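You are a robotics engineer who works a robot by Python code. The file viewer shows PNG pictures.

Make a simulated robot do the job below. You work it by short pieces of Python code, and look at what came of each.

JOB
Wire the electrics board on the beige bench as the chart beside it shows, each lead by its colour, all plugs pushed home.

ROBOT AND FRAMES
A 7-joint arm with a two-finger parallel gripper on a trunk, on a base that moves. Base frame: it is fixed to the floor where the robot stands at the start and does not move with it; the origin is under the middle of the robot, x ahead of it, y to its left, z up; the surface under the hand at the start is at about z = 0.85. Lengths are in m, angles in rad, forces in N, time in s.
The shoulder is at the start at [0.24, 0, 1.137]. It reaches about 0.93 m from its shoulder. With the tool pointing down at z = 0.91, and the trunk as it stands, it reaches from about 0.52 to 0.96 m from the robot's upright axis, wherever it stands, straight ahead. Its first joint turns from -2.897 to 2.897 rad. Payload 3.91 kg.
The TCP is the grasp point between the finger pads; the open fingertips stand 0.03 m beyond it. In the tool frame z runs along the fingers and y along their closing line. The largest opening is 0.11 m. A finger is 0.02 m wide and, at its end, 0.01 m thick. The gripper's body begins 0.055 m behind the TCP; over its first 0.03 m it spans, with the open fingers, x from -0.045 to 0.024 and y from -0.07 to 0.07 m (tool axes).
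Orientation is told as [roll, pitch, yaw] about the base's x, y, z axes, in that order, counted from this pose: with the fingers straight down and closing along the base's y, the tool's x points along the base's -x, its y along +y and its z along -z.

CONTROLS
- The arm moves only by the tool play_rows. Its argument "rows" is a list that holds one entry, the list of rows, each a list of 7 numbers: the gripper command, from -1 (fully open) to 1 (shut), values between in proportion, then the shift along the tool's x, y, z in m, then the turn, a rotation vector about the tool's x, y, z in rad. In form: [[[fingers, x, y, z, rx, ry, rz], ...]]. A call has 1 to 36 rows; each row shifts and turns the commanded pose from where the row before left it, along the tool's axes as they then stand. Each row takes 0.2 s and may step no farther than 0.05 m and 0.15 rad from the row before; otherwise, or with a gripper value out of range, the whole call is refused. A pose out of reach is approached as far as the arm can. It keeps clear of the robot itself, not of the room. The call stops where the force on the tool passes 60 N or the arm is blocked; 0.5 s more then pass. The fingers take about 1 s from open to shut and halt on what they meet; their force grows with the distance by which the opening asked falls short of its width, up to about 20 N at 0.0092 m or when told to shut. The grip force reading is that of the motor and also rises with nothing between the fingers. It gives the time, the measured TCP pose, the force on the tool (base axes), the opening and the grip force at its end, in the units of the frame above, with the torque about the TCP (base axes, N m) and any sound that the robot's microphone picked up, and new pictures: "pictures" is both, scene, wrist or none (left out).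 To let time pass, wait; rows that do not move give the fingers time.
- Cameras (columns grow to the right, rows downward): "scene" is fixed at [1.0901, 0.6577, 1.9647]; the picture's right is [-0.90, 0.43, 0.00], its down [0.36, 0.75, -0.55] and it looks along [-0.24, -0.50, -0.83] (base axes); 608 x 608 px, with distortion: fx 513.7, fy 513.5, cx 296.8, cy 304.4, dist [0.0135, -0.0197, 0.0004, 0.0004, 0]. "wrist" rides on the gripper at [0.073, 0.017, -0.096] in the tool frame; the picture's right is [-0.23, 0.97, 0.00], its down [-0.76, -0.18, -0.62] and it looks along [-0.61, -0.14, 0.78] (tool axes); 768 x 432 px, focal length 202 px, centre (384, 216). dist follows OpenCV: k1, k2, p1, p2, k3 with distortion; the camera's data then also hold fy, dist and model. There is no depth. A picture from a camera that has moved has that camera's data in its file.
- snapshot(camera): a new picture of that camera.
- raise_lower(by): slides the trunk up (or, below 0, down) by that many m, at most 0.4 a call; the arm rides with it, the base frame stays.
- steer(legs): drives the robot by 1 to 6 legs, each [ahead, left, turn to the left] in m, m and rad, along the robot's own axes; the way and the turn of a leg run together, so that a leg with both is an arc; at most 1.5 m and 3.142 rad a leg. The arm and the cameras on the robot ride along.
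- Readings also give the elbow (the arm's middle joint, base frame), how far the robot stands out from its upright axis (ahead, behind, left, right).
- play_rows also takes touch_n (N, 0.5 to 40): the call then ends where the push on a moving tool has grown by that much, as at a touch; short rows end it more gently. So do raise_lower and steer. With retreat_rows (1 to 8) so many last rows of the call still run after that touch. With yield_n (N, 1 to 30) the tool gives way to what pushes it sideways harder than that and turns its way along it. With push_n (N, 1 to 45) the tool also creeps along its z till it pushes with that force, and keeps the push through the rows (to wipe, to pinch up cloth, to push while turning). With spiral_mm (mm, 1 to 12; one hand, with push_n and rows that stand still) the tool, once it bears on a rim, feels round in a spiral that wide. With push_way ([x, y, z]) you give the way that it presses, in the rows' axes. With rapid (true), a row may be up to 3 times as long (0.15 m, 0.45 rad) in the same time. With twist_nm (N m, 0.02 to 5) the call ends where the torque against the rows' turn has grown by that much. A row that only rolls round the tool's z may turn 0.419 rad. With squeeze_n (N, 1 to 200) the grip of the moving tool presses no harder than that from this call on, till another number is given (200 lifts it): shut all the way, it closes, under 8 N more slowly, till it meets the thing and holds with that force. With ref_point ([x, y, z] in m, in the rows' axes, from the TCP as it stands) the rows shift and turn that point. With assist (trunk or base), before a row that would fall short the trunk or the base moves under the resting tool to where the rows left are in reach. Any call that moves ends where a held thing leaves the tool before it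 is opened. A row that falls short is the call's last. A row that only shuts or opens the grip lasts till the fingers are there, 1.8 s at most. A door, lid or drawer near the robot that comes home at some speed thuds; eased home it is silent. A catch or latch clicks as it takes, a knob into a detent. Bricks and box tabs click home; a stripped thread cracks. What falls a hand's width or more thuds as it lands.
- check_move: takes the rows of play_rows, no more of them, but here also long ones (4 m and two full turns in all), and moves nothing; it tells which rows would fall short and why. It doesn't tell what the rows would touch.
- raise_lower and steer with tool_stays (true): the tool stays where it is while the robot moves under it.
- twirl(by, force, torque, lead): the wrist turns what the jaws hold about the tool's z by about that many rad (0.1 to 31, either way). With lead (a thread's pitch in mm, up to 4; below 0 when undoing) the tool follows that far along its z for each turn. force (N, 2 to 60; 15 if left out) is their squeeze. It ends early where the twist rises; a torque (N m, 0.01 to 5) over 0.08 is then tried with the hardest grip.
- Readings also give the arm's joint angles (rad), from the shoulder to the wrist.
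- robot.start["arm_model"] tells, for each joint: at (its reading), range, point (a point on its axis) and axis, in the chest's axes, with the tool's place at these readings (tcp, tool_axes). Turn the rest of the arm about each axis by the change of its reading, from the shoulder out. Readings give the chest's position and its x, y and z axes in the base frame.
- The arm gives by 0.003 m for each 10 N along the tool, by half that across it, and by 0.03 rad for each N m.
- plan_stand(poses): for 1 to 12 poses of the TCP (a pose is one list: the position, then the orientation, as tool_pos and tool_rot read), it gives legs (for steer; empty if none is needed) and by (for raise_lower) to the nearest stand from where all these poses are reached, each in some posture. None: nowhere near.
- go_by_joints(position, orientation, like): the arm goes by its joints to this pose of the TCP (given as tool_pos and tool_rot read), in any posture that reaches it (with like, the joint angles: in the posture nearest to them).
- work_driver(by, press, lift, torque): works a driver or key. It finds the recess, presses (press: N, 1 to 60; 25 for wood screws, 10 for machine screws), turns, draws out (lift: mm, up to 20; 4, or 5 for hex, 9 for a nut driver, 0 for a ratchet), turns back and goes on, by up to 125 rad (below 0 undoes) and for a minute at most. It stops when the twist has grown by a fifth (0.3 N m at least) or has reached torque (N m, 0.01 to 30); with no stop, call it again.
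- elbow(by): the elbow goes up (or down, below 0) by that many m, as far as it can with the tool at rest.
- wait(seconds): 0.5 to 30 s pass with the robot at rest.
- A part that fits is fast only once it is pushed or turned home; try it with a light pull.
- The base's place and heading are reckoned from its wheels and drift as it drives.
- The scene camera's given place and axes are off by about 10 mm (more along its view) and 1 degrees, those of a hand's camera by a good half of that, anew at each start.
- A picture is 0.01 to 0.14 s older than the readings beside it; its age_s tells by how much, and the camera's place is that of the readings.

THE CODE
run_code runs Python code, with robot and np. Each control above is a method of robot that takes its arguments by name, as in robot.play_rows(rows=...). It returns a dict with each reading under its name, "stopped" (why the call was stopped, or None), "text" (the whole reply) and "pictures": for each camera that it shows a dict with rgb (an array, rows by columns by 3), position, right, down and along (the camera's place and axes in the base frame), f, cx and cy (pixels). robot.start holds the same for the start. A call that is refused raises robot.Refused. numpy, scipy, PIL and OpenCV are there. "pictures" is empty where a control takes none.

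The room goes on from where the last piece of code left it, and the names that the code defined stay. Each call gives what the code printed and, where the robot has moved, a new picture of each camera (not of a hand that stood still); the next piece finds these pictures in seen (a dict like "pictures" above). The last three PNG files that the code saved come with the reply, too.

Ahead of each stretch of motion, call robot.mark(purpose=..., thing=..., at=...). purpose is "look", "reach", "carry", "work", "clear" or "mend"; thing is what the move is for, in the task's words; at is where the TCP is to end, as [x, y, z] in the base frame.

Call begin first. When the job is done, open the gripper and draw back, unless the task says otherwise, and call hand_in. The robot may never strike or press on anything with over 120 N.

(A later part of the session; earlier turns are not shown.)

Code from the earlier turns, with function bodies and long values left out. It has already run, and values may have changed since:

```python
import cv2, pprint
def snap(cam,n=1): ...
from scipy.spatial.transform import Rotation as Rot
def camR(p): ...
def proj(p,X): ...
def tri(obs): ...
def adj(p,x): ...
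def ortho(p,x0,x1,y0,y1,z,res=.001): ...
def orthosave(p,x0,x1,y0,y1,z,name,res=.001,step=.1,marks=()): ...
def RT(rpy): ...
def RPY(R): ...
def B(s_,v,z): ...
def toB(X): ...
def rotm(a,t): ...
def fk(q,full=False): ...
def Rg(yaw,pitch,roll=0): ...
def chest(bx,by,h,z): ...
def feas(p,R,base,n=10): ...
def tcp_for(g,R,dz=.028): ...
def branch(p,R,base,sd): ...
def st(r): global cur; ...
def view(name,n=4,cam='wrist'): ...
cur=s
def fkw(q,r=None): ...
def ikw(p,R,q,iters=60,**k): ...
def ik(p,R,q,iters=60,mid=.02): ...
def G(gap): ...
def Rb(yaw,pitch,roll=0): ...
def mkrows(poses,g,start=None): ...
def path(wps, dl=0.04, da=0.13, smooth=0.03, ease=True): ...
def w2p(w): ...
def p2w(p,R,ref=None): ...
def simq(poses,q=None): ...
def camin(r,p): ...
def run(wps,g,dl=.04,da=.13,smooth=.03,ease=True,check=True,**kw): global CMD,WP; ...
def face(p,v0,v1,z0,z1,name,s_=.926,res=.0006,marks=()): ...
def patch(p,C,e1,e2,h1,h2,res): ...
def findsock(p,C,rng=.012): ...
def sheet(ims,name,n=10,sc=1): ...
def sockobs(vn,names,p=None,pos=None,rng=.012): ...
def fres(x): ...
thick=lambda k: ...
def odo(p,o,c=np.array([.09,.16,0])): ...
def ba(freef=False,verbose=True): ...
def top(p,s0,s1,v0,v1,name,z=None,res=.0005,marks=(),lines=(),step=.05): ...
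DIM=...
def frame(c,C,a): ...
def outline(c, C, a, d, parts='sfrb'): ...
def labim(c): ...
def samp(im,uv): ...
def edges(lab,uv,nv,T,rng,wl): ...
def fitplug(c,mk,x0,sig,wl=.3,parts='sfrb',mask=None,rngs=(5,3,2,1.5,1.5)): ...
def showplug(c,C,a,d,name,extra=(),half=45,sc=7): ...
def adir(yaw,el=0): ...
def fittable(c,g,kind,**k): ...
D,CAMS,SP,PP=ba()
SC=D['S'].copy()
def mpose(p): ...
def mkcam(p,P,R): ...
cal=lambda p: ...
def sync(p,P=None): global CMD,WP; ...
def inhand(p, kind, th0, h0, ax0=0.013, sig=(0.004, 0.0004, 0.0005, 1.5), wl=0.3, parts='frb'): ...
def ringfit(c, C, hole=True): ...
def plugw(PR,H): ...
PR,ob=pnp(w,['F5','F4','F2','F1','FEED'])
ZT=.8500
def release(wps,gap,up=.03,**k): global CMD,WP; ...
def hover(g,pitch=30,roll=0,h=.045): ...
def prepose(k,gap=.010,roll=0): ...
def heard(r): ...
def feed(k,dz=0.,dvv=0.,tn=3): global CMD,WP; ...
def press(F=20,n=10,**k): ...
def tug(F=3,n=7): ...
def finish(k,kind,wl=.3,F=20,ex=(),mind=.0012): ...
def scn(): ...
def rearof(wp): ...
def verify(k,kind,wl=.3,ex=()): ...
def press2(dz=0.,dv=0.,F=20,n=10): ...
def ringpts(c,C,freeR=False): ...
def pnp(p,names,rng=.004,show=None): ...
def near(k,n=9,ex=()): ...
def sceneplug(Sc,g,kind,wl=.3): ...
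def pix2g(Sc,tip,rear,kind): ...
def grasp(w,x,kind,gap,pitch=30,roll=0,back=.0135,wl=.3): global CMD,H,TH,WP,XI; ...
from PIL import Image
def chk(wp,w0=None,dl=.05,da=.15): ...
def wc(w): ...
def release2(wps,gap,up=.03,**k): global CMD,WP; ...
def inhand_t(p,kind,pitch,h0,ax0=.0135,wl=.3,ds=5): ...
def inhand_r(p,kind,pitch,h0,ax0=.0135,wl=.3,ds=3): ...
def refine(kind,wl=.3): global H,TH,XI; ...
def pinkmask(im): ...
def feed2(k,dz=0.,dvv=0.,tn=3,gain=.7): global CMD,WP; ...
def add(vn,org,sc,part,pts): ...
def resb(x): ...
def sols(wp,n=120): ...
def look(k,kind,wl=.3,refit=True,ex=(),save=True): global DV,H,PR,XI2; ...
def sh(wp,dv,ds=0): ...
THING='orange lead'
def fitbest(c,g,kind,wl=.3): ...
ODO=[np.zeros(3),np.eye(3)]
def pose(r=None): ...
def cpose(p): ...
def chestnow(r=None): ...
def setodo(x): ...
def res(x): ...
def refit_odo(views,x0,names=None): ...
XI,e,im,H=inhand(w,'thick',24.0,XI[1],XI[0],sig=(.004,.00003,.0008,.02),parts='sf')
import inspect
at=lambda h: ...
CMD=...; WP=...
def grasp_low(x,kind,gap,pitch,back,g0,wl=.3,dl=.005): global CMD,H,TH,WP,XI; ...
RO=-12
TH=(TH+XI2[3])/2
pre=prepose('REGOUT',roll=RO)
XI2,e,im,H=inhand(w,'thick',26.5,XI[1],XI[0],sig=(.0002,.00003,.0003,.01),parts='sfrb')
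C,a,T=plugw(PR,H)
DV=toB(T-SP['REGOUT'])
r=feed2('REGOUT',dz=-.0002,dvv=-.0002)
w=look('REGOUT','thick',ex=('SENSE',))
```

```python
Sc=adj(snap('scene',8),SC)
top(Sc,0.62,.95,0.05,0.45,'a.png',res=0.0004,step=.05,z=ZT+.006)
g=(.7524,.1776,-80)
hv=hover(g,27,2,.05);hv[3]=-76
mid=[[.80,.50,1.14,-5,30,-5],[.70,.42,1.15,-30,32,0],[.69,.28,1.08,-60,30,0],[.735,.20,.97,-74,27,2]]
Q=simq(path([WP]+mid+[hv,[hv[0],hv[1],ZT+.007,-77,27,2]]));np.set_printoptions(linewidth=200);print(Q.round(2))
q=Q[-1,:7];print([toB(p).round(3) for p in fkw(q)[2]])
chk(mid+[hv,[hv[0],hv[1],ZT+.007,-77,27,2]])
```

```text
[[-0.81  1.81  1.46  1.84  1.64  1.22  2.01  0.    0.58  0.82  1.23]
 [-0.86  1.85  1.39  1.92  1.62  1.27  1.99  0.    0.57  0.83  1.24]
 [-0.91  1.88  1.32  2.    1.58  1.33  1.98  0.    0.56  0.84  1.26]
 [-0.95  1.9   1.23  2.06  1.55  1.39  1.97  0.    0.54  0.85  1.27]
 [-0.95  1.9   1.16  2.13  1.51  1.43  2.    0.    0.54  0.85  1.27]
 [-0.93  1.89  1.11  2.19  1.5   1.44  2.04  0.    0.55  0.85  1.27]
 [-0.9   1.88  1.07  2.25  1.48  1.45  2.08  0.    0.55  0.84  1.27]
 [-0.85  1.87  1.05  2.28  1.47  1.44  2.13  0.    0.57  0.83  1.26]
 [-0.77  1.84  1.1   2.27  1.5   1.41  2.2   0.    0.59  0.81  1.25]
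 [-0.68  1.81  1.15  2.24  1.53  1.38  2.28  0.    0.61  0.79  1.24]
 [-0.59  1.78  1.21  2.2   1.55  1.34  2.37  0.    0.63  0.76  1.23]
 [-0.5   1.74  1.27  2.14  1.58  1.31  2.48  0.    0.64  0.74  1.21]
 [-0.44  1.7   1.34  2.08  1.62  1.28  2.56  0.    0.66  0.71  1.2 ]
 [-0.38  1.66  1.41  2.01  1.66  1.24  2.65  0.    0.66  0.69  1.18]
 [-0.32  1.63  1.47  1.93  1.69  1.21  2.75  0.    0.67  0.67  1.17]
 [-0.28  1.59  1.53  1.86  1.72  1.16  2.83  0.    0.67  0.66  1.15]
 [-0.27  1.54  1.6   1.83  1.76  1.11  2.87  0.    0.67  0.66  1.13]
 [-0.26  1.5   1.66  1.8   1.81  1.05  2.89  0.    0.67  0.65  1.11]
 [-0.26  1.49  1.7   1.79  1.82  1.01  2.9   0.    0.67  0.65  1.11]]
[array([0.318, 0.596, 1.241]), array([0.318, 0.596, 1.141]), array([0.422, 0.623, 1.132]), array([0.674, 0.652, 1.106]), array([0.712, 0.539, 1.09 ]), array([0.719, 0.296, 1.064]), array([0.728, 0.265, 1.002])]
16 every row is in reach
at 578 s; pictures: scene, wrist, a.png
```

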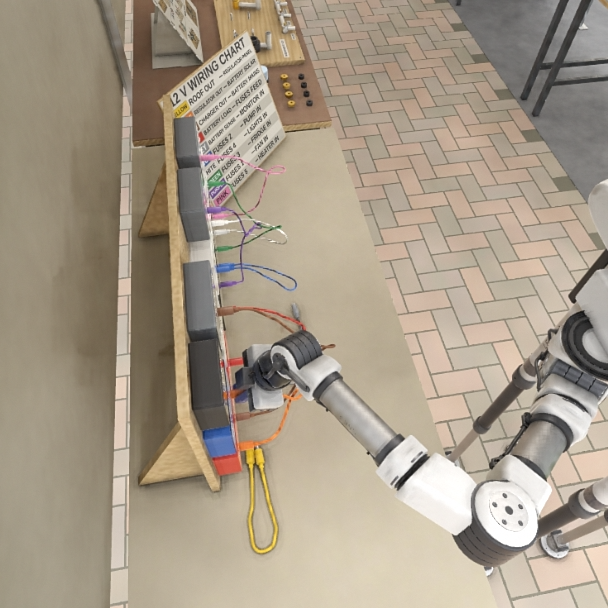

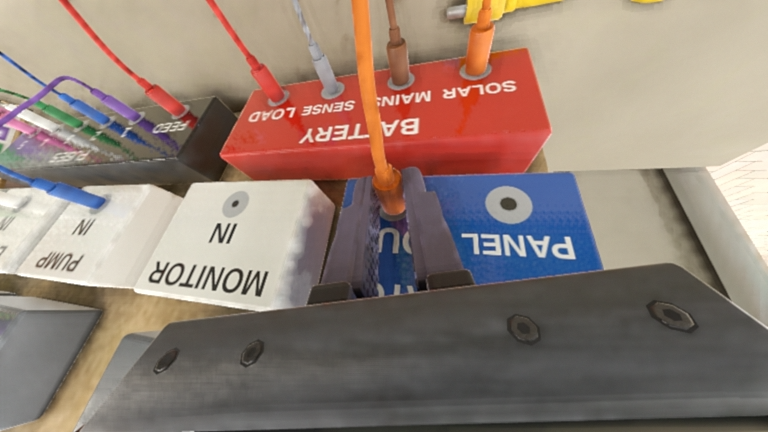

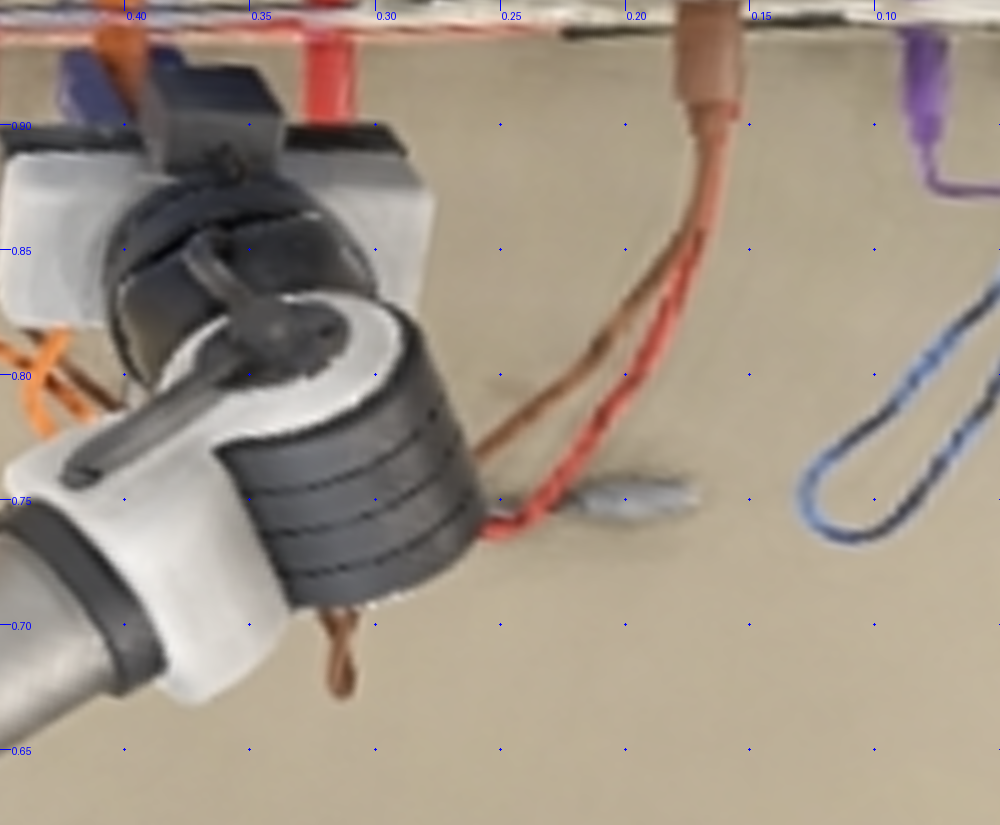

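```python
from scipy.optimize import least_squares
LIM=np.array(robot.start['arm_model']['range'])
def ik_q3(wp,q3,q):
    p,R=w2p(wp)
    def res(x):
        qq=np.insert(x,2,q3);pp,RR,_=fkw(qq);return np.r_[pp-p,.2*Rot.from_matrix(RR@R.T).as_rotvec()]
    s=least_squares(res,np.delete(q,2));return np.insert(s.x,2,q3),np.linalg.norm(s.fun)
brown=np.array([[.89,.48,.909],[.82,.48,.92],[.74,.46,.96],[.69,.44,1.03],[.73,.415,1.085],[.80,.39,1.12],[.89,.375,1.164]])
def dens(P,n=10):return np.vstack([np.linspace(a,b,n) for a,b in zip(P[:-1],P[1:])])
def clear(q,cab):
    P=np.array([toB(p) for p in fkw(q)[2]]);A=dens(P[3:]);D=np.linalg.norm(A[:,None]-dens(cab)[None],axis=2);return D.min(),P
for yaw in(-77,-84):
  wp=[hv[0],hv[1],ZT+.007,yaw,27,0];q=Q[-1,:7].copy()
  for q3 in np.arange(1.7,-.1,-.2):
    q,e=ik_q3(wp,q3,q);d,P=clear(q,brown);print(yaw,q.round(2),round(e,4),'clear',round(d,3),'elbow',P[3].round(2),'ok',np.all((q>LIM[:,0])&(q<LIM[:,1])))
```

```text
-77 [-0.26  1.49  1.7   1.77  1.77  1.    2.93] 0.0 clear 0.013 elbow [0.67 0.65 1.11] ok True
-77 [-0.27  1.25  1.5   1.77  1.94  1.23  3.  ] 0.0 clear 0.009 elbow [0.66 0.65 1.03] ok False
-77 [-0.23  1.03  1.3   1.77  2.1   1.43  3.1 ] 0.0 clear 0.007 elbow [0.63 0.63 0.96] ok False
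-77 [-0.14  0.86  1.1   1.77  2.24  1.58  3.21] 0.0 clear 0.032 elbow [0.6  0.6  0.92] ok False
-77 [-0.03  0.73  0.9   1.77  2.37  1.69  3.31] 0.0 clear 0.055 elbow [0.58 0.58 0.89] ok False
-77 [0.1  0.65 0.7  1.77 2.49 1.77 3.4 ] 0.0 clear 0.071 elbow [0.55 0.55 0.87] ok False
-77 [0.24 0.59 0.5  1.77 2.59 1.83 3.48] 0.0 clear 0.084 elbow [0.53 0.52 0.86] ok False
-77 [0.39 0.55 0.3  1.77 2.68 1.87 3.56] 0.0 clear 0.095 elbow [0.52 0.5  0.85] ok False
-77 [0.55 0.54 0.1  1.77 2.77 1.91 3.64] 0.0 clear 0.103 elbow [0.5  0.48 0.85] ok False
-84 [-0.26  1.49  1.7   1.73  1.68  0.99  3.11] 0.0 clear 0.011 elbow [0.67 0.65 1.11] ok False
-84 [-0.27  1.26  1.5   1.73  1.86  1.22  3.17] 0.0 clear 0.015 elbow [0.66 0.65 1.03] ok False
-84 [-0.23  1.05  1.3   1.73  2.02  1.42  3.25] 0.0 clear 0.008 elbow [0.63 0.63 0.97] ok False
-84 [-0.15  0.88  1.1   1.73  2.17  1.57  3.34] 0.0 clear 0.023 elbow [0.61 0.61 0.92] ok False
-84 [-0.04  0.75  0.9   1.73  2.3   1.69  3.43] 0.0 clear 0.047 elbow [0.58 0.58 0.89] ok False
-84 [0.09 0.67 0.7  1.73 2.42 1.77 3.51] 0.0 clear 0.064 elbow [0.56 0.55 0.88] ok False
-84 [0.23 0.61 0.5  1.73 2.52 1.84 3.6 ] 0.0 clear 0.078 elbow [0.54 0.53 0.86] ok False
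-84 [0.38 0.57 0.3  1.73 2.62 1.89 3.68] 0.0 clear 0.089 elbow [0.52 0.5  0.86] ok False
-84 [0.53 0.56 0.1  1.73 2.72 1.93 3.75] 0.0 clear 0.098 elbow [0.51 0.48 0.85] ok False
at 578 s; pictures: none, as the robot has not moved
```

```python
for yaw in(-77,-84):
  wp=[hv[0],hv[1],ZT+.007,yaw,27,0];q=Q[-1,:7].copy()
  for q3 in np.arange(1.7,2.6,.14):
    q,e=ik_q3(wp,q3,q);d,P=clear(q,brown);print(yaw,q.round(2),round(e,4),'clear',round(d,3),'elbow',P[3].round(2),'ok',np.all((q>LIM[:,0])&(q<LIM[:,1])))
print(cur['joint angles'],cur.get('elbow'))
```

```text
-77 [-0.26  1.49  1.7   1.77  1.77  1.    2.93] 0.0 clear 0.013 elbow [0.67 0.65 1.11] ok True
-77 [-0.23  1.66  1.84  1.77  1.65  0.83  2.9 ] 0.0 clear 0.018 elbow [0.68 0.64 1.16] ok True
-77 [-0.17  1.81  1.98  1.77  1.52  0.67  2.89] 0.0 clear 0.033 elbow [0.67 0.62 1.21] ok True
-77 [-0.1   1.94  2.12  1.77  1.38  0.53  2.93] 0.0 clear 0.048 elbow [0.66 0.6  1.25] ok True
-77 [-0.02  2.04  2.26  1.77  1.2   0.4   3.01] 0.0 clear 0.061 elbow [0.65 0.57 1.28] ok False
-77 [0.07 2.13 2.4  1.77 0.95 0.3  3.17] 0.0 clear 0.073 elbow [0.64 0.55 1.31] ok False
-77 [0.17 2.19 2.54 1.77 0.59 0.23 3.46] 0.0 clear 0.081 elbow [0.62 0.52 1.33] ok False
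-84 [-0.26  1.49  1.7   1.73  1.68  0.99  3.11] 0.0 clear 0.011 elbow [0.67 0.65 1.11] ok False
-84 [-0.23  1.66  1.84  1.73  1.55  0.82  3.11] 0.0 clear 0.013 elbow [0.68 0.64 1.16] ok False
-84 [-0.18  1.8   1.98  1.73  1.4   0.67  3.13] 0.0 clear 0.027 elbow [0.67 0.62 1.21] ok False
-84 [-0.11  1.93  2.12  1.73  1.22  0.53  3.19] 0.0 clear 0.041 elbow [0.66 0.6  1.25] ok False
-84 [-0.03  2.03  2.26  1.73  1.01  0.42  3.32] 0.0 clear 0.054 elbow [0.65 0.58 1.28] ok False
-84 [0.06 2.11 2.4  1.73 0.72 0.33 3.52] 0.0 clear 0.065 elbow [0.64 0.55 1.3 ] ok False
-84 [0.16 2.18 2.54 1.73 0.34 0.28 3.82] 0.0 clear 0.074 elbow [0.62 0.53 1.32] ok False
[-0.787, 1.799, 1.499, 1.791, 1.639, 1.185, 2.021] [0.7917, 0.6335, 1.2254]
at 578 s; pictures: none, as the robot has not moved
```

```python
hv=hover((.7524,.1776,-80),25,1,.055);hv[3]=-76
mid=[[.81,.505,1.13,-5,30,-8],[.70,.44,1.16,-30,32,0],[.69,.31,1.12,-55,30,0]]
Q=simq(path([WP]+mid));qa=Q[-1,:7]
qb=qa.copy()
for q3 in np.linspace(qa[2],2.12,8):qb,e=ik_q3(hv,q3,qb)
print(qa.round(2),qb.round(2),e)
for t in np.linspace(0,1,9):
    q=qa+(qb-qa)*t;p,R,_=fkw(q);d,P=clear(q,brown);print(p2w(p,R,WP).round(3),round(d,3),P[3].round(2))
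for q3 in (2.1,2.15,2.2,2.25):
  for yaw in(-77,-79):
    q,e=ik_q3([hv[0],hv[1],ZT+.006,yaw,25,1],q3,qb);print(yaw,q.round(2),clear(q,brown)[0].round(3))
```

```text
[-0.58  1.79  1.16  2.16  1.49  1.38  2.43] [-0.08  2.08  2.12  1.78  1.2   0.56  2.98] 6.660025583153328e-09
[  0.69   0.31   1.12 -55.    30.     0.  ] 0.2 [0.63 0.76 1.23]
[  0.686   0.281   1.088 -59.919  27.299  -1.672] 0.179 [0.64 0.73 1.24]
[  0.683   0.257   1.055 -63.94   25.283  -3.19 ] 0.164 [0.64 0.71 1.25]
[  0.683   0.237   1.024 -67.172  23.91   -4.323] 0.155 [0.65 0.69 1.26]
[  0.686   0.221   0.994 -69.743  23.133  -4.884] 0.15 [0.65 0.67 1.27]
[  0.694   0.21    0.966 -71.787  22.902  -4.724] 0.131 [0.65 0.65 1.28]
[  0.707   0.202   0.941 -73.437  23.171  -3.735] 0.115 [0.65 0.63 1.28]
[  0.726   0.197   0.92  -74.809  23.888  -1.841] 0.102 [0.65 0.61 1.29]
[  0.749   0.194   0.905 -76.     25.      1.   ] 0.091 [0.64 0.59 1.3 ]
-77 [-0.1   1.92  2.1   1.76  1.41  0.59  2.91] 0.052
-79 [-0.1   1.92  2.1   1.75  1.37  0.58  2.98] 0.05
-77 [-0.07  1.97  2.15  1.76  1.35  0.54  2.92] 0.057
-79 [-0.07  1.96  2.15  1.75  1.31  0.54  3.  ] 0.055
-77 [-0.04  2.    2.2   1.76  1.29  0.49  2.95] 0.062
-79 [-0.04  2.    2.2   1.75  1.25  0.49  3.02] 0.06
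-77 [-0.01  2.04  2.25  1.76  1.23  0.45  2.98] 0.067
-79 [-0.01  2.04  2.25  1.75  1.18  0.45  3.06] 0.065
at 578 s; pictures: none, as the robot has not moved
```

```python
hv[3]=-73
qb,e=ik_q3(hv,2.08,qb);print(qb.round(2))
robot.mark(purpose='clear',thing=THING,at=list(w2p(mid[-1])[0]))
r=release(mid,.024,up=.035)
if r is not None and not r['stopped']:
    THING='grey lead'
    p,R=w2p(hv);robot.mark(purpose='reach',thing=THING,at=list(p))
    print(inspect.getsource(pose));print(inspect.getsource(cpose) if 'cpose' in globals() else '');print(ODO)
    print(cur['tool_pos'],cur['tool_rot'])
```

```text
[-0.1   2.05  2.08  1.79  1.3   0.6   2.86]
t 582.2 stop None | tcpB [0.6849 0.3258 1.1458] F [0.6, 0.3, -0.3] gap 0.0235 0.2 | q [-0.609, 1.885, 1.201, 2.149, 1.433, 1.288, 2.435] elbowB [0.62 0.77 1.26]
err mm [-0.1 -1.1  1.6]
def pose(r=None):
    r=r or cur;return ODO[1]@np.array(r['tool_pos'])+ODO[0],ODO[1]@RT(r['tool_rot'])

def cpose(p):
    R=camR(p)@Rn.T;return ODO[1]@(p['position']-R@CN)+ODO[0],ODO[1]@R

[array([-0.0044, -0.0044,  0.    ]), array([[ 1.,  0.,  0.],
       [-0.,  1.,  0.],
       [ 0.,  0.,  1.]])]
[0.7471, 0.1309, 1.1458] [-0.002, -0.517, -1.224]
at 582 s; pictures: scene, wrist
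```

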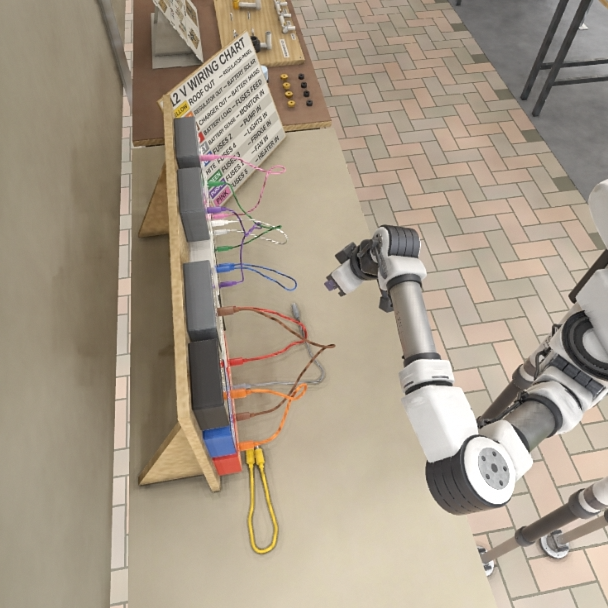

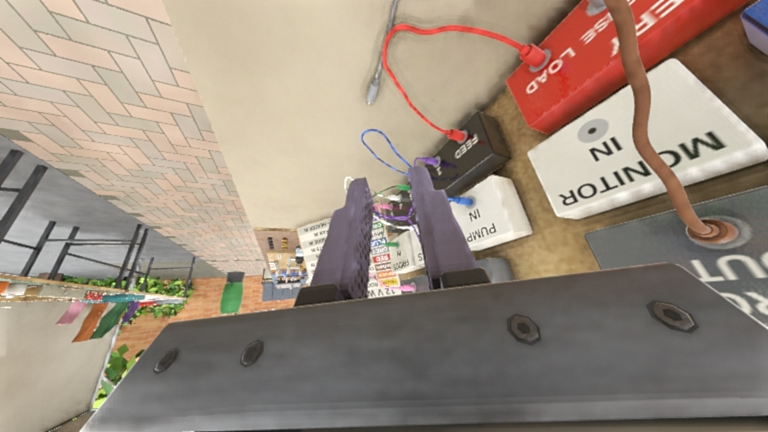

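```python
w0=view('gy0',6)
def gobj(wp,like):
    global CMD,WP
    p,R=w2p(wp);pr=ODO[1].T@(p-ODO[0]);Rr=ODO[1].T@R
    rpy=Rot.from_matrix(Rr@RT([0,0,0]).T).as_euler('xyz');assert np.allclose(RT(rpy),Rr,atol=1e-6)
    r=st(robot.go_by_joints(position=[float(v) for v in pr],orientation=[float(v) for v in rpy],like=[float(v) for v in like]))
    CMD=pose();WP=p2w(*CMD,wp);print(WP);return r
qa=np.array(cur['joint angles'])
print([round(clear(qa+(qb-qa)*t,brown)[0],3) for t in np.linspace(0,1,6)])
r=gobj(hv,qb)
w=view('gy1',6);c=cal(w)
x,e,im=fitbest(c,(.7524,.1776,-84),'thin',.7);print(x,e)
sheet([im],'a.png')
```

```text
[np.float64(0.2), np.float64(0.168), np.float64(0.148), np.float64(0.138), np.float64(0.111), np.float64(0.092)]
t 584.1 stop None | tcpB [0.7472 0.21   0.9302] F [1.1, -0.7, 0.4] gap 0.0235 0.1 | q [-0.124, 2.0, 2.026, 1.787, 1.36, 0.651, 2.838] elbowB [0.66 0.61 1.28]
[  0.748    0.1934   0.9048 -72.9895  24.9845   0.9348]
[  0.7502   0.1782 -84.115 ] 0.3844146734258919
at 584 s; pictures: scene, wrist, a.png
```

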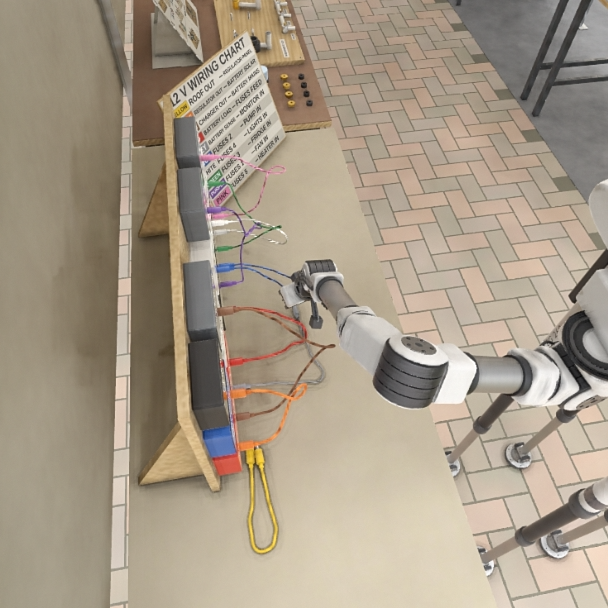

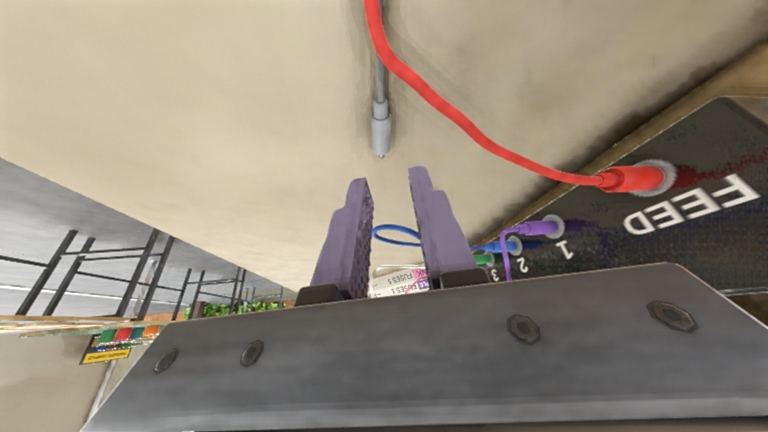

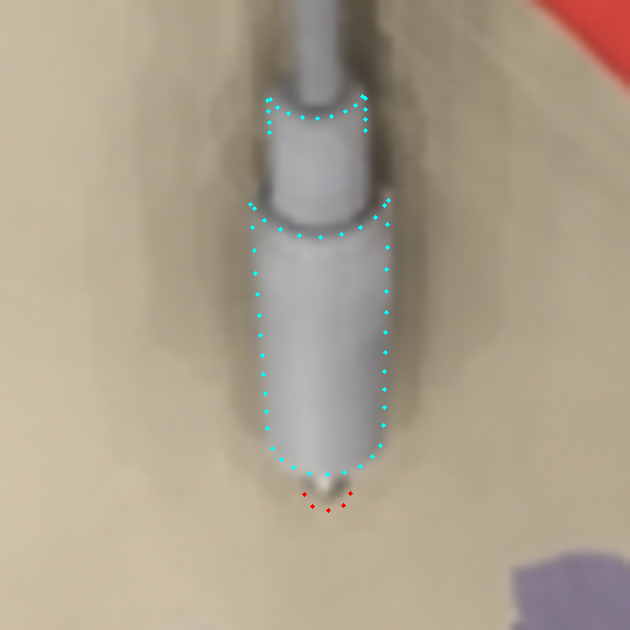

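```python
back=.0145;yaw=-78.5
gp=toB(B(x[0],x[1],0)-adir(x[2])*back);sh=toB(B(gp[0],gp[1],0)+adir(yaw)*back);x2=np.array([sh[0],sh[1],yaw])
wg=[gp[0],gp[1],ZT+.006,yaw,26,1];Q=simq(path([WP,wg]));print(Q[-1].round(2),clear(Q[-1,:7],brown)[0]);chk([wg])
if Q[-1,6]<2.98:
    robot.mark(purpose='reach',thing=THING,at=list(w2p(wg)[0]))
    w=grasp(w,x2,'thin',.0235,pitch=26,roll=1,back=back,wl=.7)
```

```text
[-0.15  1.83  2.    1.76  1.5   0.67  2.92  0.    0.67  0.61  1.22] 0.03861115048111284
1 every row is in reach
t 587.8 stop stopped in row 16: the force on the tool changed by as much as was asked; the commanded pose now lies on the row's line, as far along as the tool got | tcpB [0.7498 0.2118 0.8808] F [-1.2, 0.3, 0.1] gap 0.0235 0.0 | q [-0.155, 1.824, 1.997, 1.761, 1.511, 0.668, 2.918] elbowB [0.67 0.62 1.22]
tip height 0.0057 expected 0.0063
t 588.8 stop None | tcpB [0.7497 0.2119 0.8808] F [0.4, 0.2, -0.3] gap 0.0124 20.0 | q [-0.155, 1.824, 1.997, 1.761, 1.511, 0.668, 2.918] elbowB [0.67 0.62 1.22]
inhand [ 0.0157  0.0003 -0.     24.4477] 0.51 WP [  0.7501   0.1938   0.8559 -78.4264  26.159    1.169 ]
at 589 s; pictures: scene, wrist, a.png
```

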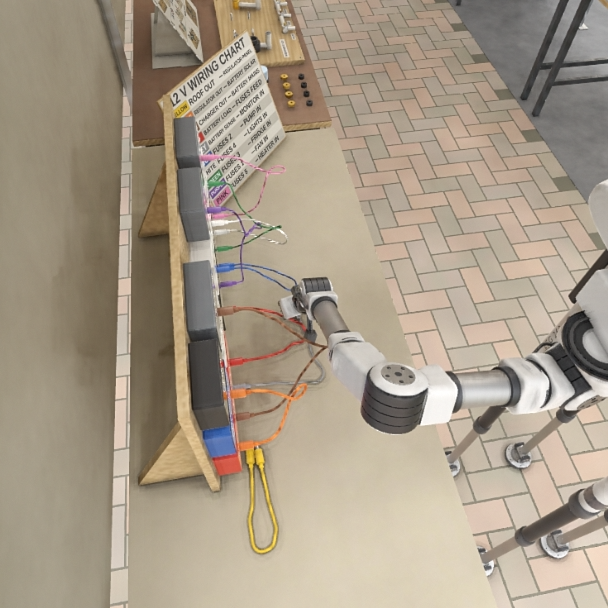

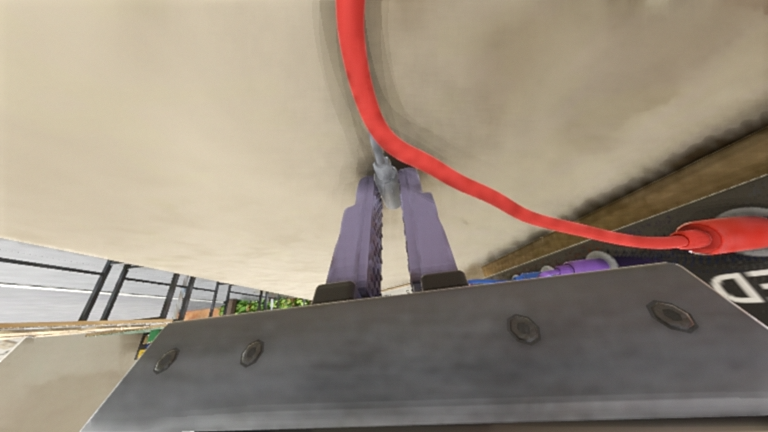

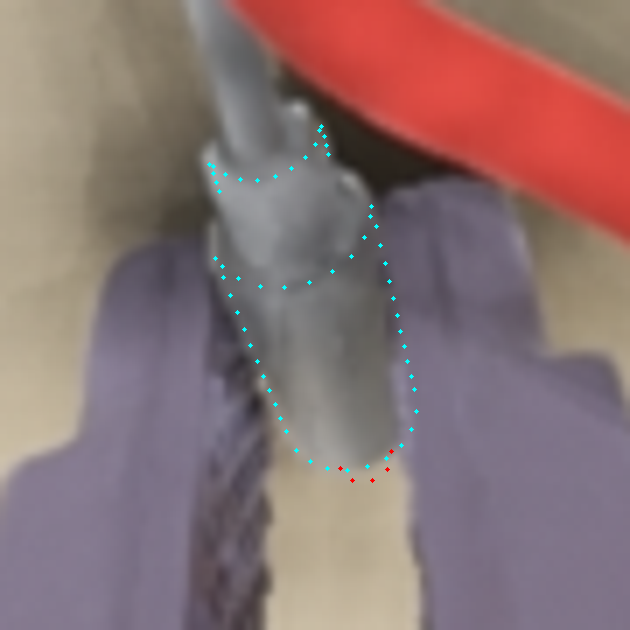

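```python
print(DIM['thin'])
w8=view('gyr',12)
X2,e,im1,H2=inhand_r(w8,'thin',WP[4],DIM['thin']['r']-.0059,wl=.7);print(X2,e)
X3,e,im2,H3=inhand(w8,'thin',26.1,DIM['thin']['r']-.0059,.0156,sig=(.0005,.00003,.0003,.02),wl=.7);print(X3,e)
sheet([im1,im2],'a.png')
Image.fromarray(cv2.resize(w8['rgb'][140:220,345:430],None,fx=9,fy=9,interpolation=cv2.INTER_CUBIC)).save('b.png')
```

```text
{'r': 0.0065, 'L': 0.03, 'rb': 0.0043, 'Lb': 0.01, 'rp': 0.00275, 'Lp': 0.0097}
[ 0.0135  0.0014 -0.0001 23.4751] 0.4385525805627899
[ 0.0149  0.0006 -0.0002 26.0987] 0.5818994171421535
at 589 s; pictures: a.png, b.png
```

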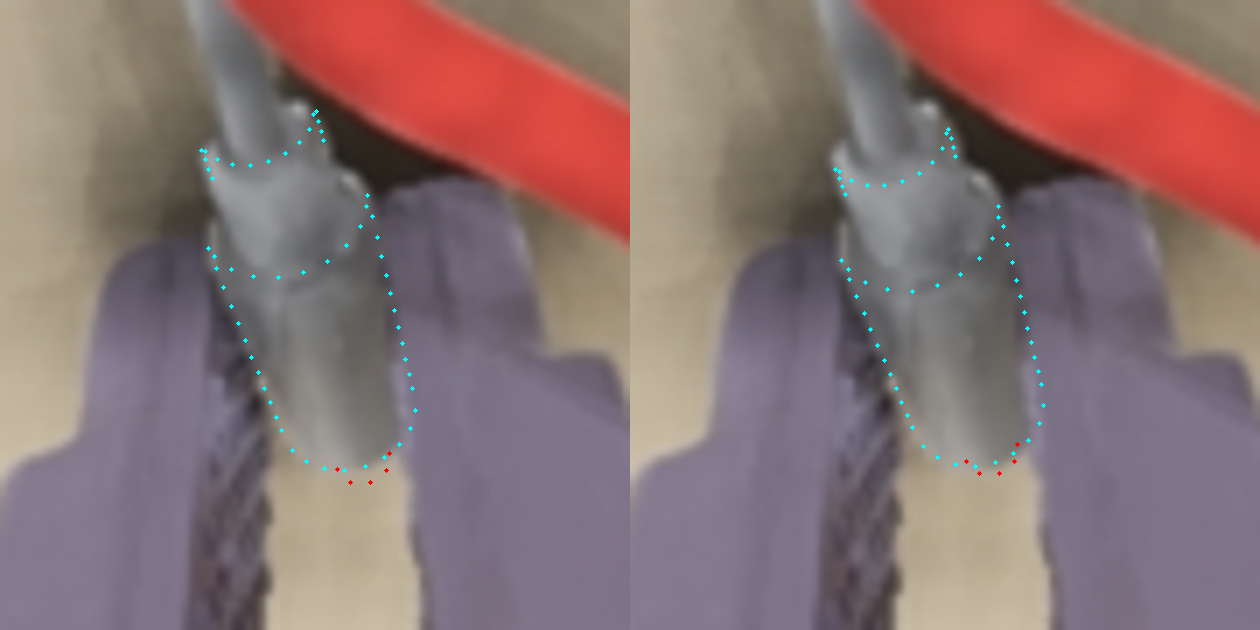

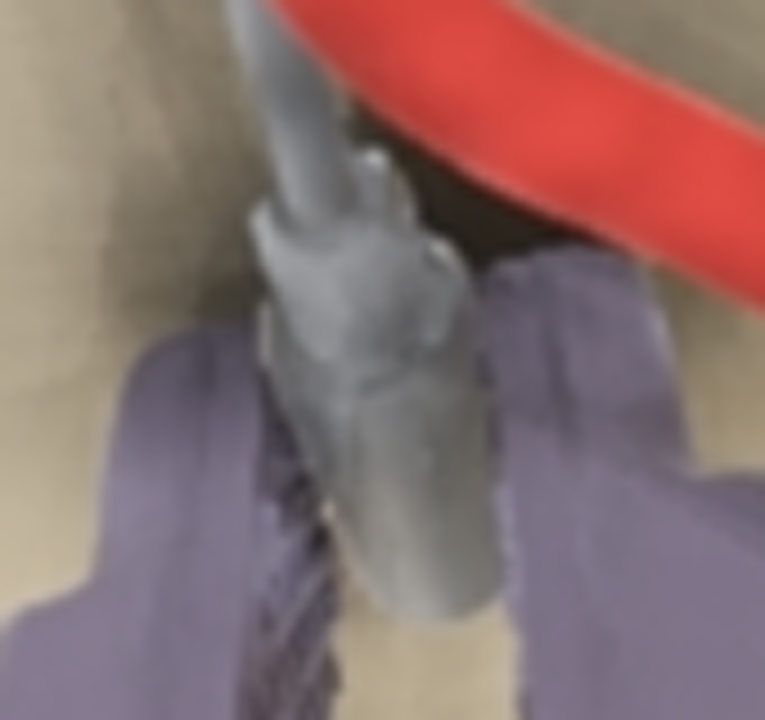

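```python
XI,e,im,H=inhand(w8,'thin',26.1,.0006,.0156,sig=(.00005,.00003,.0002,.02),wl=.7);TH=26.1;print(XI)
sync(w8)
c0=cal(w0)
Sc=adj(snap('scene',8),SC)
scb=dens(np.array([(228,311),(240,310),(256,311),(275,319),(298,337),(315,345),(334,346)],float),30)
pts=[]
for px in [(703,229),(688,212),(665,178),(644,145),(641,90),(629,45),(615,2)]:
    d=camR(c0)@np.array([(px[0]-c0['cx'])/c0['f'],(px[1]-c0['cy'])/c0['f'],1]);P=c0['position']+np.linspace(.05,.5,900)[:,None]*d
    uv=proj(Sc,P);D=np.linalg.norm(uv[:,None]-scb[None],axis=2).min(1);i=D.argmin();pts.append(toB(P[i]));print(px,toB(P[i]).round(3),D[i].round(1))
pts=np.array(pts)
def bodyclear(wp,cab):
    p,R=w2p(wp);L=(np.array([B(*q) for q in dens(cab)])-p)@R
    lo=np.array([-.045,-.066,-.14]);hi=np.array([.028,.066,-.055]);d1=np.linalg.norm(np.maximum(0,np.maximum(lo-L,L-hi)),axis=1).min()
    d2=np.linalg.norm(L-[.078,.017,-.105],axis=1).min()-.022
    return round(d1,3),round(d2,3)
cab=np.vstack([[.93,.375,1.164],pts])
for RO in(15,20,25,30,35):
    pre=prepose('MONITOR',roll=RO);print(RO,bodyclear(pre,cab),bodyclear(np.array(pre)+[.02,0,0,0,0,0],cab),bodyclear(np.array(pre)+[-.04,0,0,0,0,0],cab),bodyclear(np.array(pre)+[-.09,0,0,0,0,0],cab))
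```

```text
[ 0.0156  0.0006 -0.0003 26.0984]
(703, 229) [0.909 0.373 1.162] 2.0
(688, 212) [0.873 0.376 1.153] 0.0
(665, 178) [0.839 0.381 1.135] 0.2
(644, 145) [0.819 0.384 1.118] 0.3
(641, 90) [0.8   0.396 1.097] 0.4
(629, 45) [0.784 0.403 1.08 ] 0.4
(615, 2) [0.768 0.408 1.067] 0.2
15 (np.float64(0.0), np.float64(0.043)) (np.float64(0.0), np.float64(0.03)) (np.float64(0.0), np.float64(0.071)) (np.float64(0.027), np.float64(0.104))
20 (np.float64(0.0), np.float64(0.048)) (np.float64(0.0), np.float64(0.036)) (np.float64(0.003), np.float64(0.075)) (np.float64(0.031), np.float64(0.108))
25 (np.float64(0.0), np.float64(0.054)) (np.float64(0.003), np.float64(0.042)) (np.float64(0.009), np.float64(0.08)) (np.float64(0.035), np.float64(0.111))
30 (np.float64(0.007), np.float64(0.059)) (np.float64(0.01), np.float64(0.048)) (np.float64(0.017), np.float64(0.084)) (np.float64(0.04), np.float64(0.115))
35 (np.float64(0.013), np.float64(0.064)) (np.float64(0.016), np.float64(0.054)) (np.float64(0.025), np.float64(0.089)) (np.float64(0.046), np.float64(0.118))
at 589 s; pictures: none, as the robot has not moved
```

```python
print({k:toB(v).round(3) for k,v in SP.items()})
pu=toB(SP['PUMP']);fa=toB(SP['FAN'])
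blue=np.array([pu,pu+[-.05,0,0],pu+[-.12,-.01,-.03]]);pur=np.array([fa,fa+[-.045,0,0],fa+[-.06,-.01,-.02],fa+[-.07,-.05,-.1]])
for RO in(25,30,33):
    pre=np.array(prepose('MONITOR',roll=RO));print(RO,[bodyclear(pre+[d,0,0,0,0,0],cb)[0] for cb in(blue,pur) for d in(0,.02)])
RO=30
pre=prepose('MONITOR',roll=RO)
wp=[[.725,.193,.866,-75,TH,1],[.675,.20,.895,-65,TH,0],[.665,.245,.98,-35,TH,8],[.75,.32,1.04,-5,TH,RO],[.86,pre[1],pre[2],0,TH,RO]]
Q=simq(path([WP]+wp+[pre]));print(Q.round(2));print([round(clear(q[:7],brown)[0],3) for q in Q]);chk(wp+[pre])
```

```text
{'SOLAR': array([0.93 , 0.544, 0.909]), 'MAINS': array([0.93 , 0.479, 0.909]), 'SENSE': array([0.93 , 0.41 , 0.909]), 'LOAD': array([0.93 , 0.345, 0.909]), 'FEED': array([0.93 , 0.2  , 0.909]), 'F1': array([0.93 , 0.12 , 0.909]), 'F2': array([0.931, 0.06 , 0.909]), 'F3': array([0.931, 0.   , 0.909]), 'F4': array([ 0.931, -0.06 ,  0.909]), 'F5': array([ 0.931, -0.12 ,  0.909]), 'PANEL': array([0.93 , 0.555, 1.039]), 'REGOUT': array([0.93 , 0.485, 1.039]), 'MONITOR': array([0.93 , 0.35 , 1.039]), 'PUMP': array([0.93 , 0.175, 1.039]), 'LIGHTS': array([0.931, 0.03 , 1.039]), 'FRIDGE': array([ 0.931, -0.11 ,  1.039]), 'ROOF': array([0.93 , 0.53 , 1.164]), 'CHARGER': array([0.93 , 0.375, 1.164]), 'FAN': array([0.93 , 0.11 , 1.164]), 'HEATER': array([ 0.931, -0.06 ,  1.164])}
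25 [np.float64(0.093), np.float64(0.093), np.float64(0.111), np.float64(0.109)]
30 [np.float64(0.086), np.float64(0.086), np.float64(0.102), np.float64(0.099)]
33 [np.float64(0.081), np.float64(0.081), np.float64(0.097), np.float64(0.094)]
[[-0.16  1.84  1.98  1.82  1.59  0.69  2.77  0.    0.67  0.62  1.22]
 [-0.17  1.89  1.94  1.95  1.7   0.73  2.48  0.    0.66  0.62  1.24]
 [-0.18  1.93  1.89  2.05  1.78  0.82  2.22  0.    0.66  0.62  1.26]
 [-0.19  1.95  1.83  2.1   1.82  0.94  2.06  0.    0.66  0.63  1.27]
 [-0.19  1.96  1.77  2.13  1.82  1.07  1.93  0.    0.65  0.63  1.27]
 [-0.18  1.98  1.72  2.15  1.79  1.2   1.81  0.    0.65  0.62  1.28]
 [-0.17  1.99  1.67  2.14  1.76  1.33  1.73  0.    0.65  0.62  1.28]
 [-0.15  2.    1.66  2.1   1.73  1.44  1.7   0.    0.65  0.61  1.29]
 [-0.13  2.    1.67  2.05  1.7   1.55  1.68  0.    0.65  0.6   1.29]
 [-0.11  2.01  1.68  1.98  1.67  1.66  1.67  0.    0.65  0.6   1.29]
 [-0.08  2.02  1.7   1.9   1.64  1.75  1.67  0.    0.65  0.59  1.29]
 [-0.06  2.02  1.74  1.8   1.63  1.82  1.7   0.    0.65  0.58  1.29]
 [-0.08  2.01  1.76  1.71  1.66  1.8   1.77  0.    0.65  0.59  1.29]
 [-0.08  1.98  1.78  1.6   1.7   1.78  1.85  0.    0.65  0.59  1.28]
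 [-0.07  1.96  1.81  1.48  1.73  1.76  1.94  0.    0.66  0.58  1.27]
 [-0.05  1.94  1.82  1.4   1.75  1.74  1.99  0.    0.66  0.58  1.26]]
[np.float64(0.05), np.float64(0.083), np.float64(0.114), np.float64(0.136), np.float64(0.156), np.float64(0.174), np.float64(0.188), np.float64(0.193), np.float64(0.194), np.float64(0.195), np.float64(0.192), np.float64(0.18), np.float64(0.155), np.float64(0.132), np.float64(0.115), np.float64(0.11)]
14 every row is in reach
at 589 s; pictures: scene, wrist
```

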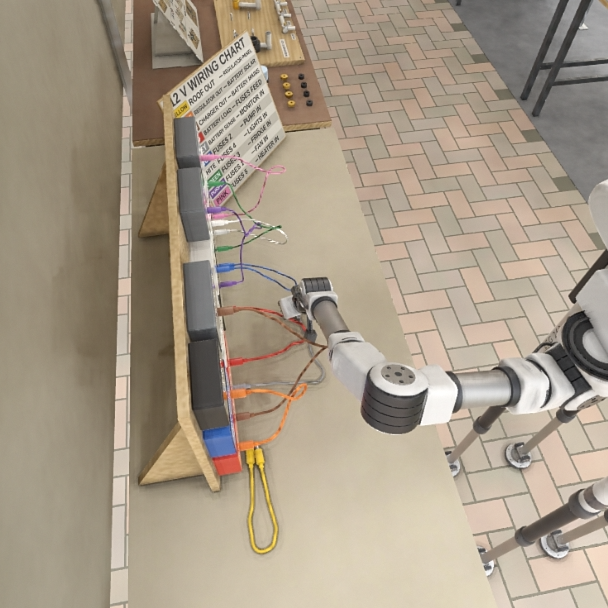

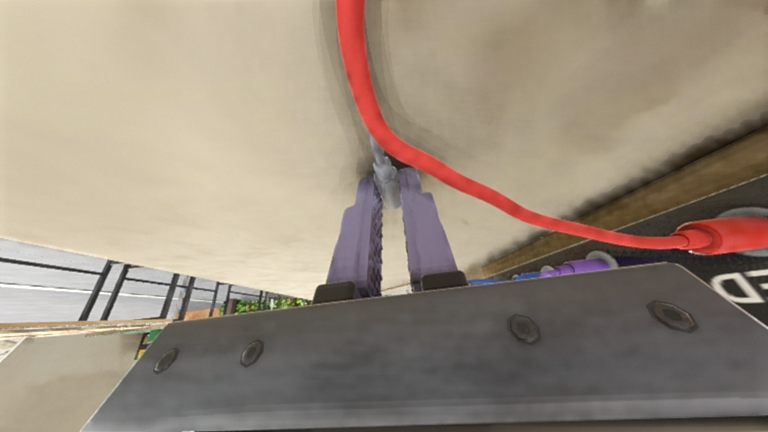

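```python
RO=31
pre=prepose('MONITOR',roll=RO)
wp=[[.725,.193,.866,-75,TH,1],[.675,.20,.895,-65,TH,0],[.668,.245,.98,-35,TH,8],[.75,.32,1.04,-5,TH,RO],[.865,pre[1],pre[2],0,TH,RO]]
robot.mark(purpose='carry',thing=THING,at=list(w2p(pre)[0]))
r=run(wp,1,dl=.025,da=.12,smooth=.02)
w=look('MONITOR','thin',.7,ex=('SENSE',))
```

```text
t 593.2 stop None | tcpB [0.854  0.342  1.0591] F [0.2, -0.2, -0.4] gap 0.0124 19.6 | q [-0.065, 1.972, 1.815, 1.506, 1.714, 1.772, 1.923] elbowB [0.66 0.59 1.28]
err mm [-1.7 -0.9 -1.1] mrad [ 3.  5. -5.]
pnp d mm [0.5 0.4 0.2] mrad [-0.   0.1  2.7] {'MONITOR': (34, 0.3), 'LOAD': (44, 0.2), 'REGOUT': (40, 0.1), 'MAINS': (47, 0.2), 'FEED': (32, 0.2), 'PANEL': (72, 0.2), 'ROOF': (61, 0.2)}
inhand change [-0.8  0.   0.2 -2.2] 0.5 | tip-socket mm [-41.1  -1.3  -0.1] shoulder [-50.7  -1.   -0.3] axis [ 0.9994 -0.0219  0.0266]
at 593 s; pictures: scene, wrist, a.png
```

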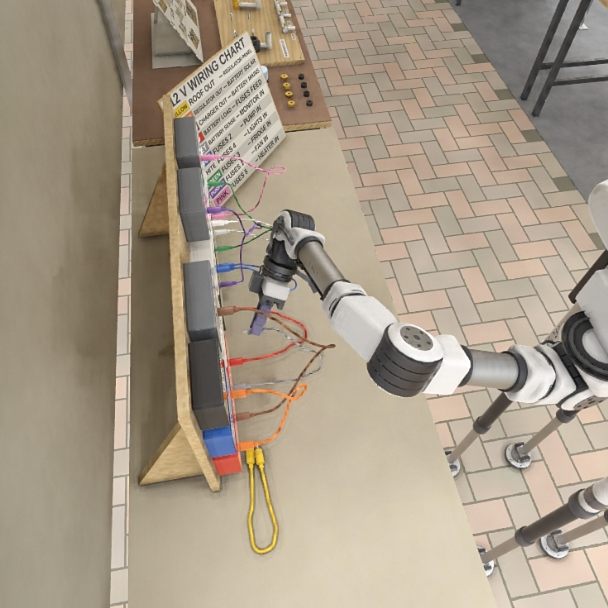

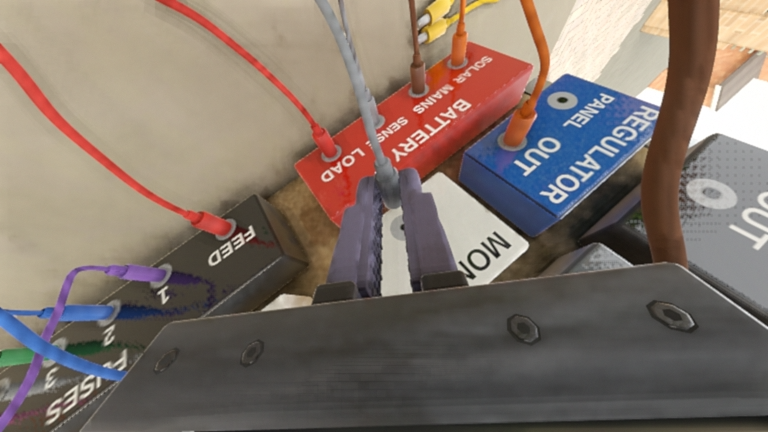

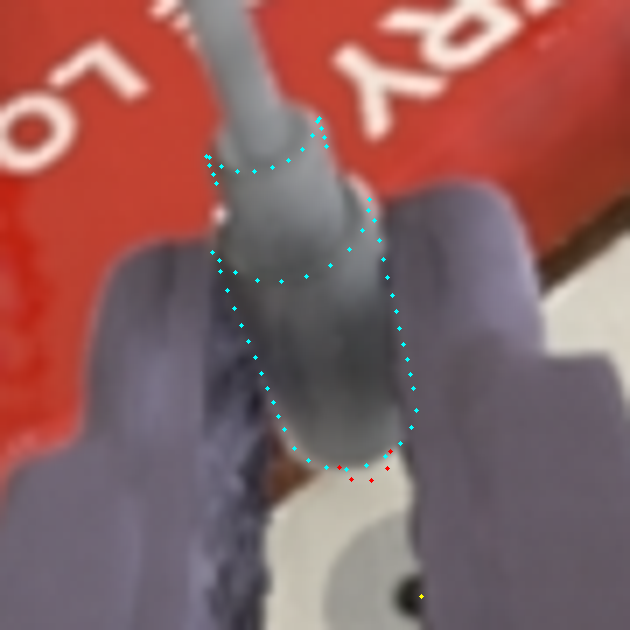

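```python
XI,e,im,H=inhand(w,'thin',25.2,.0006,.0152,sig=(.002,.00003,.0003,.01),wl=.7,parts='f');print(XI);TH=25.4
pre=prepose('MONITOR',roll=RO)
r=run([pre],1,dl=.012,da=.03,smooth=0,touch_n=5)
w=look('MONITOR','thin',.7,ex=('SENSE',),refit=False)
```

```text
[ 0.0158  0.0006 -0.0009 25.2   ]
t 594.9 stop None | tcpB [0.886  0.3433 1.0604] F [0.5, 0.3, -0.1] gap 0.0124 20.0 | q [-0.038, 1.955, 1.841, 1.388, 1.735, 1.747, 2.002] elbowB [0.66 0.58 1.27]
err mm [ 0.5 -0.2 -0.2] mrad [ 4. -5.  0.]
pnp d mm [-0.2 -0.5  0.7] mrad [-2.  -0.2  0.7] {'MONITOR': (16, 0.4), 'LOAD': (43, 0.2), 'REGOUT': (43, 0.1), 'MAINS': (48, 0.2), 'FEED': (31, 0.2), 'PANEL': (72, 0.1)}
inhand change [-1.4  0.   0.9 -0. ] 0.59 | tip-socket mm [-9.4 -0.   0.7] shoulder [-19.1  -0.    0.6] axis [ 1.     -0.0006  0.0077]
at 595 s; pictures: scene, wrist, a.png
```

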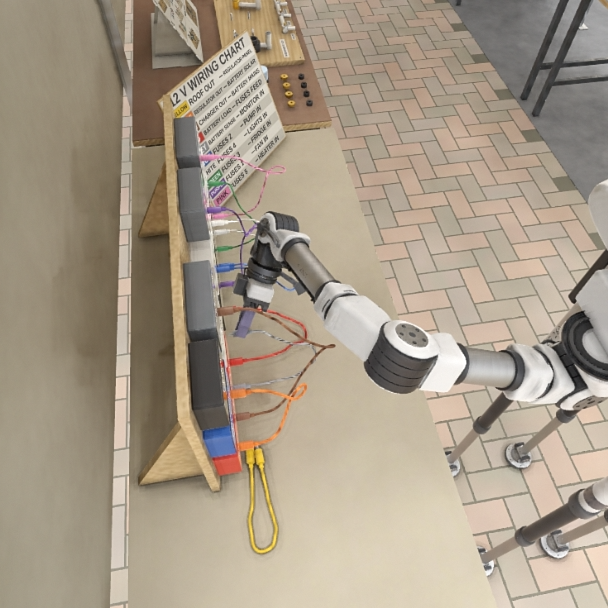

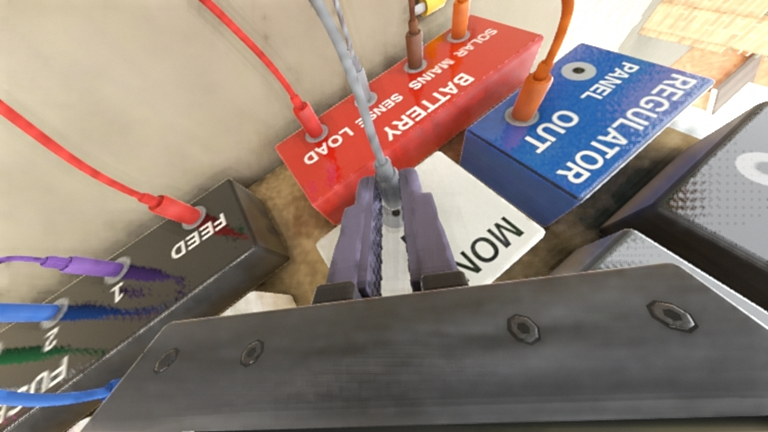

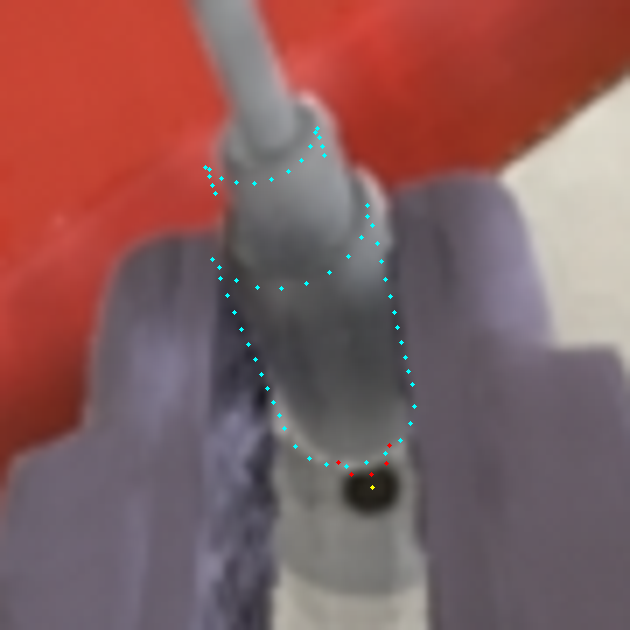

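```python
XI,e,im,H=inhand(w,'thin',24.3,.0006,.0148,sig=(.001,.00003,.0003,.3),wl=.7,parts='frb');print(XI,e);XI2=XI.copy()
C,a,T=plugw(PR,H);DV=toB(T-SP['MONITOR']);print(DV*1000,toB(a))
r=feed2('MONITOR')
print(toB(r['contact_force']))
w=look('MONITOR','thin',.7,ex=('SENSE',),refit=False)
```

```text
[ 0.0148  0.0006 -0.0001 24.3318] 0.5911309920116058
[-10.3747   0.4656   1.3824] [ 0.9998 -0.0084  0.0207]
t 597.7 stop stopped in row 12: the force on the tool changed by as much as was asked; the commanded pose now lies on the row's line, as far along as the tool got | tcpB [0.8983 0.3421 1.0613] F [1.0, 0.0, 1.3] gap 0.0124 20.1 | q [-0.017, 1.941, 1.847, 1.318, 1.731, 1.742, 2.047] elbowB [0.66 0.57 1.26]
[0.9636 0.2672 1.3   ]
pnp d mm [ 0.3 -0.1 -0.3] mrad [-0.9 -0.3  1.3] {'MONITOR': (16, 0.4), 'LOAD': (44, 0.2), 'REGOUT': (47, 0.2), 'MAINS': (47, 0.2), 'FEED': (36, 0.2), 'PANEL': (68, 0.1)}
inhand change [ 0.9  0.  -0.2 -2. ] 0.44 | tip-socket mm [ 2.1 -0.4  0.1] shoulder [-7.6 -0.4  0.1] axis [ 1.     -0.0001  0.0018]
at 598 s; pictures: scene, wrist, a.png
```

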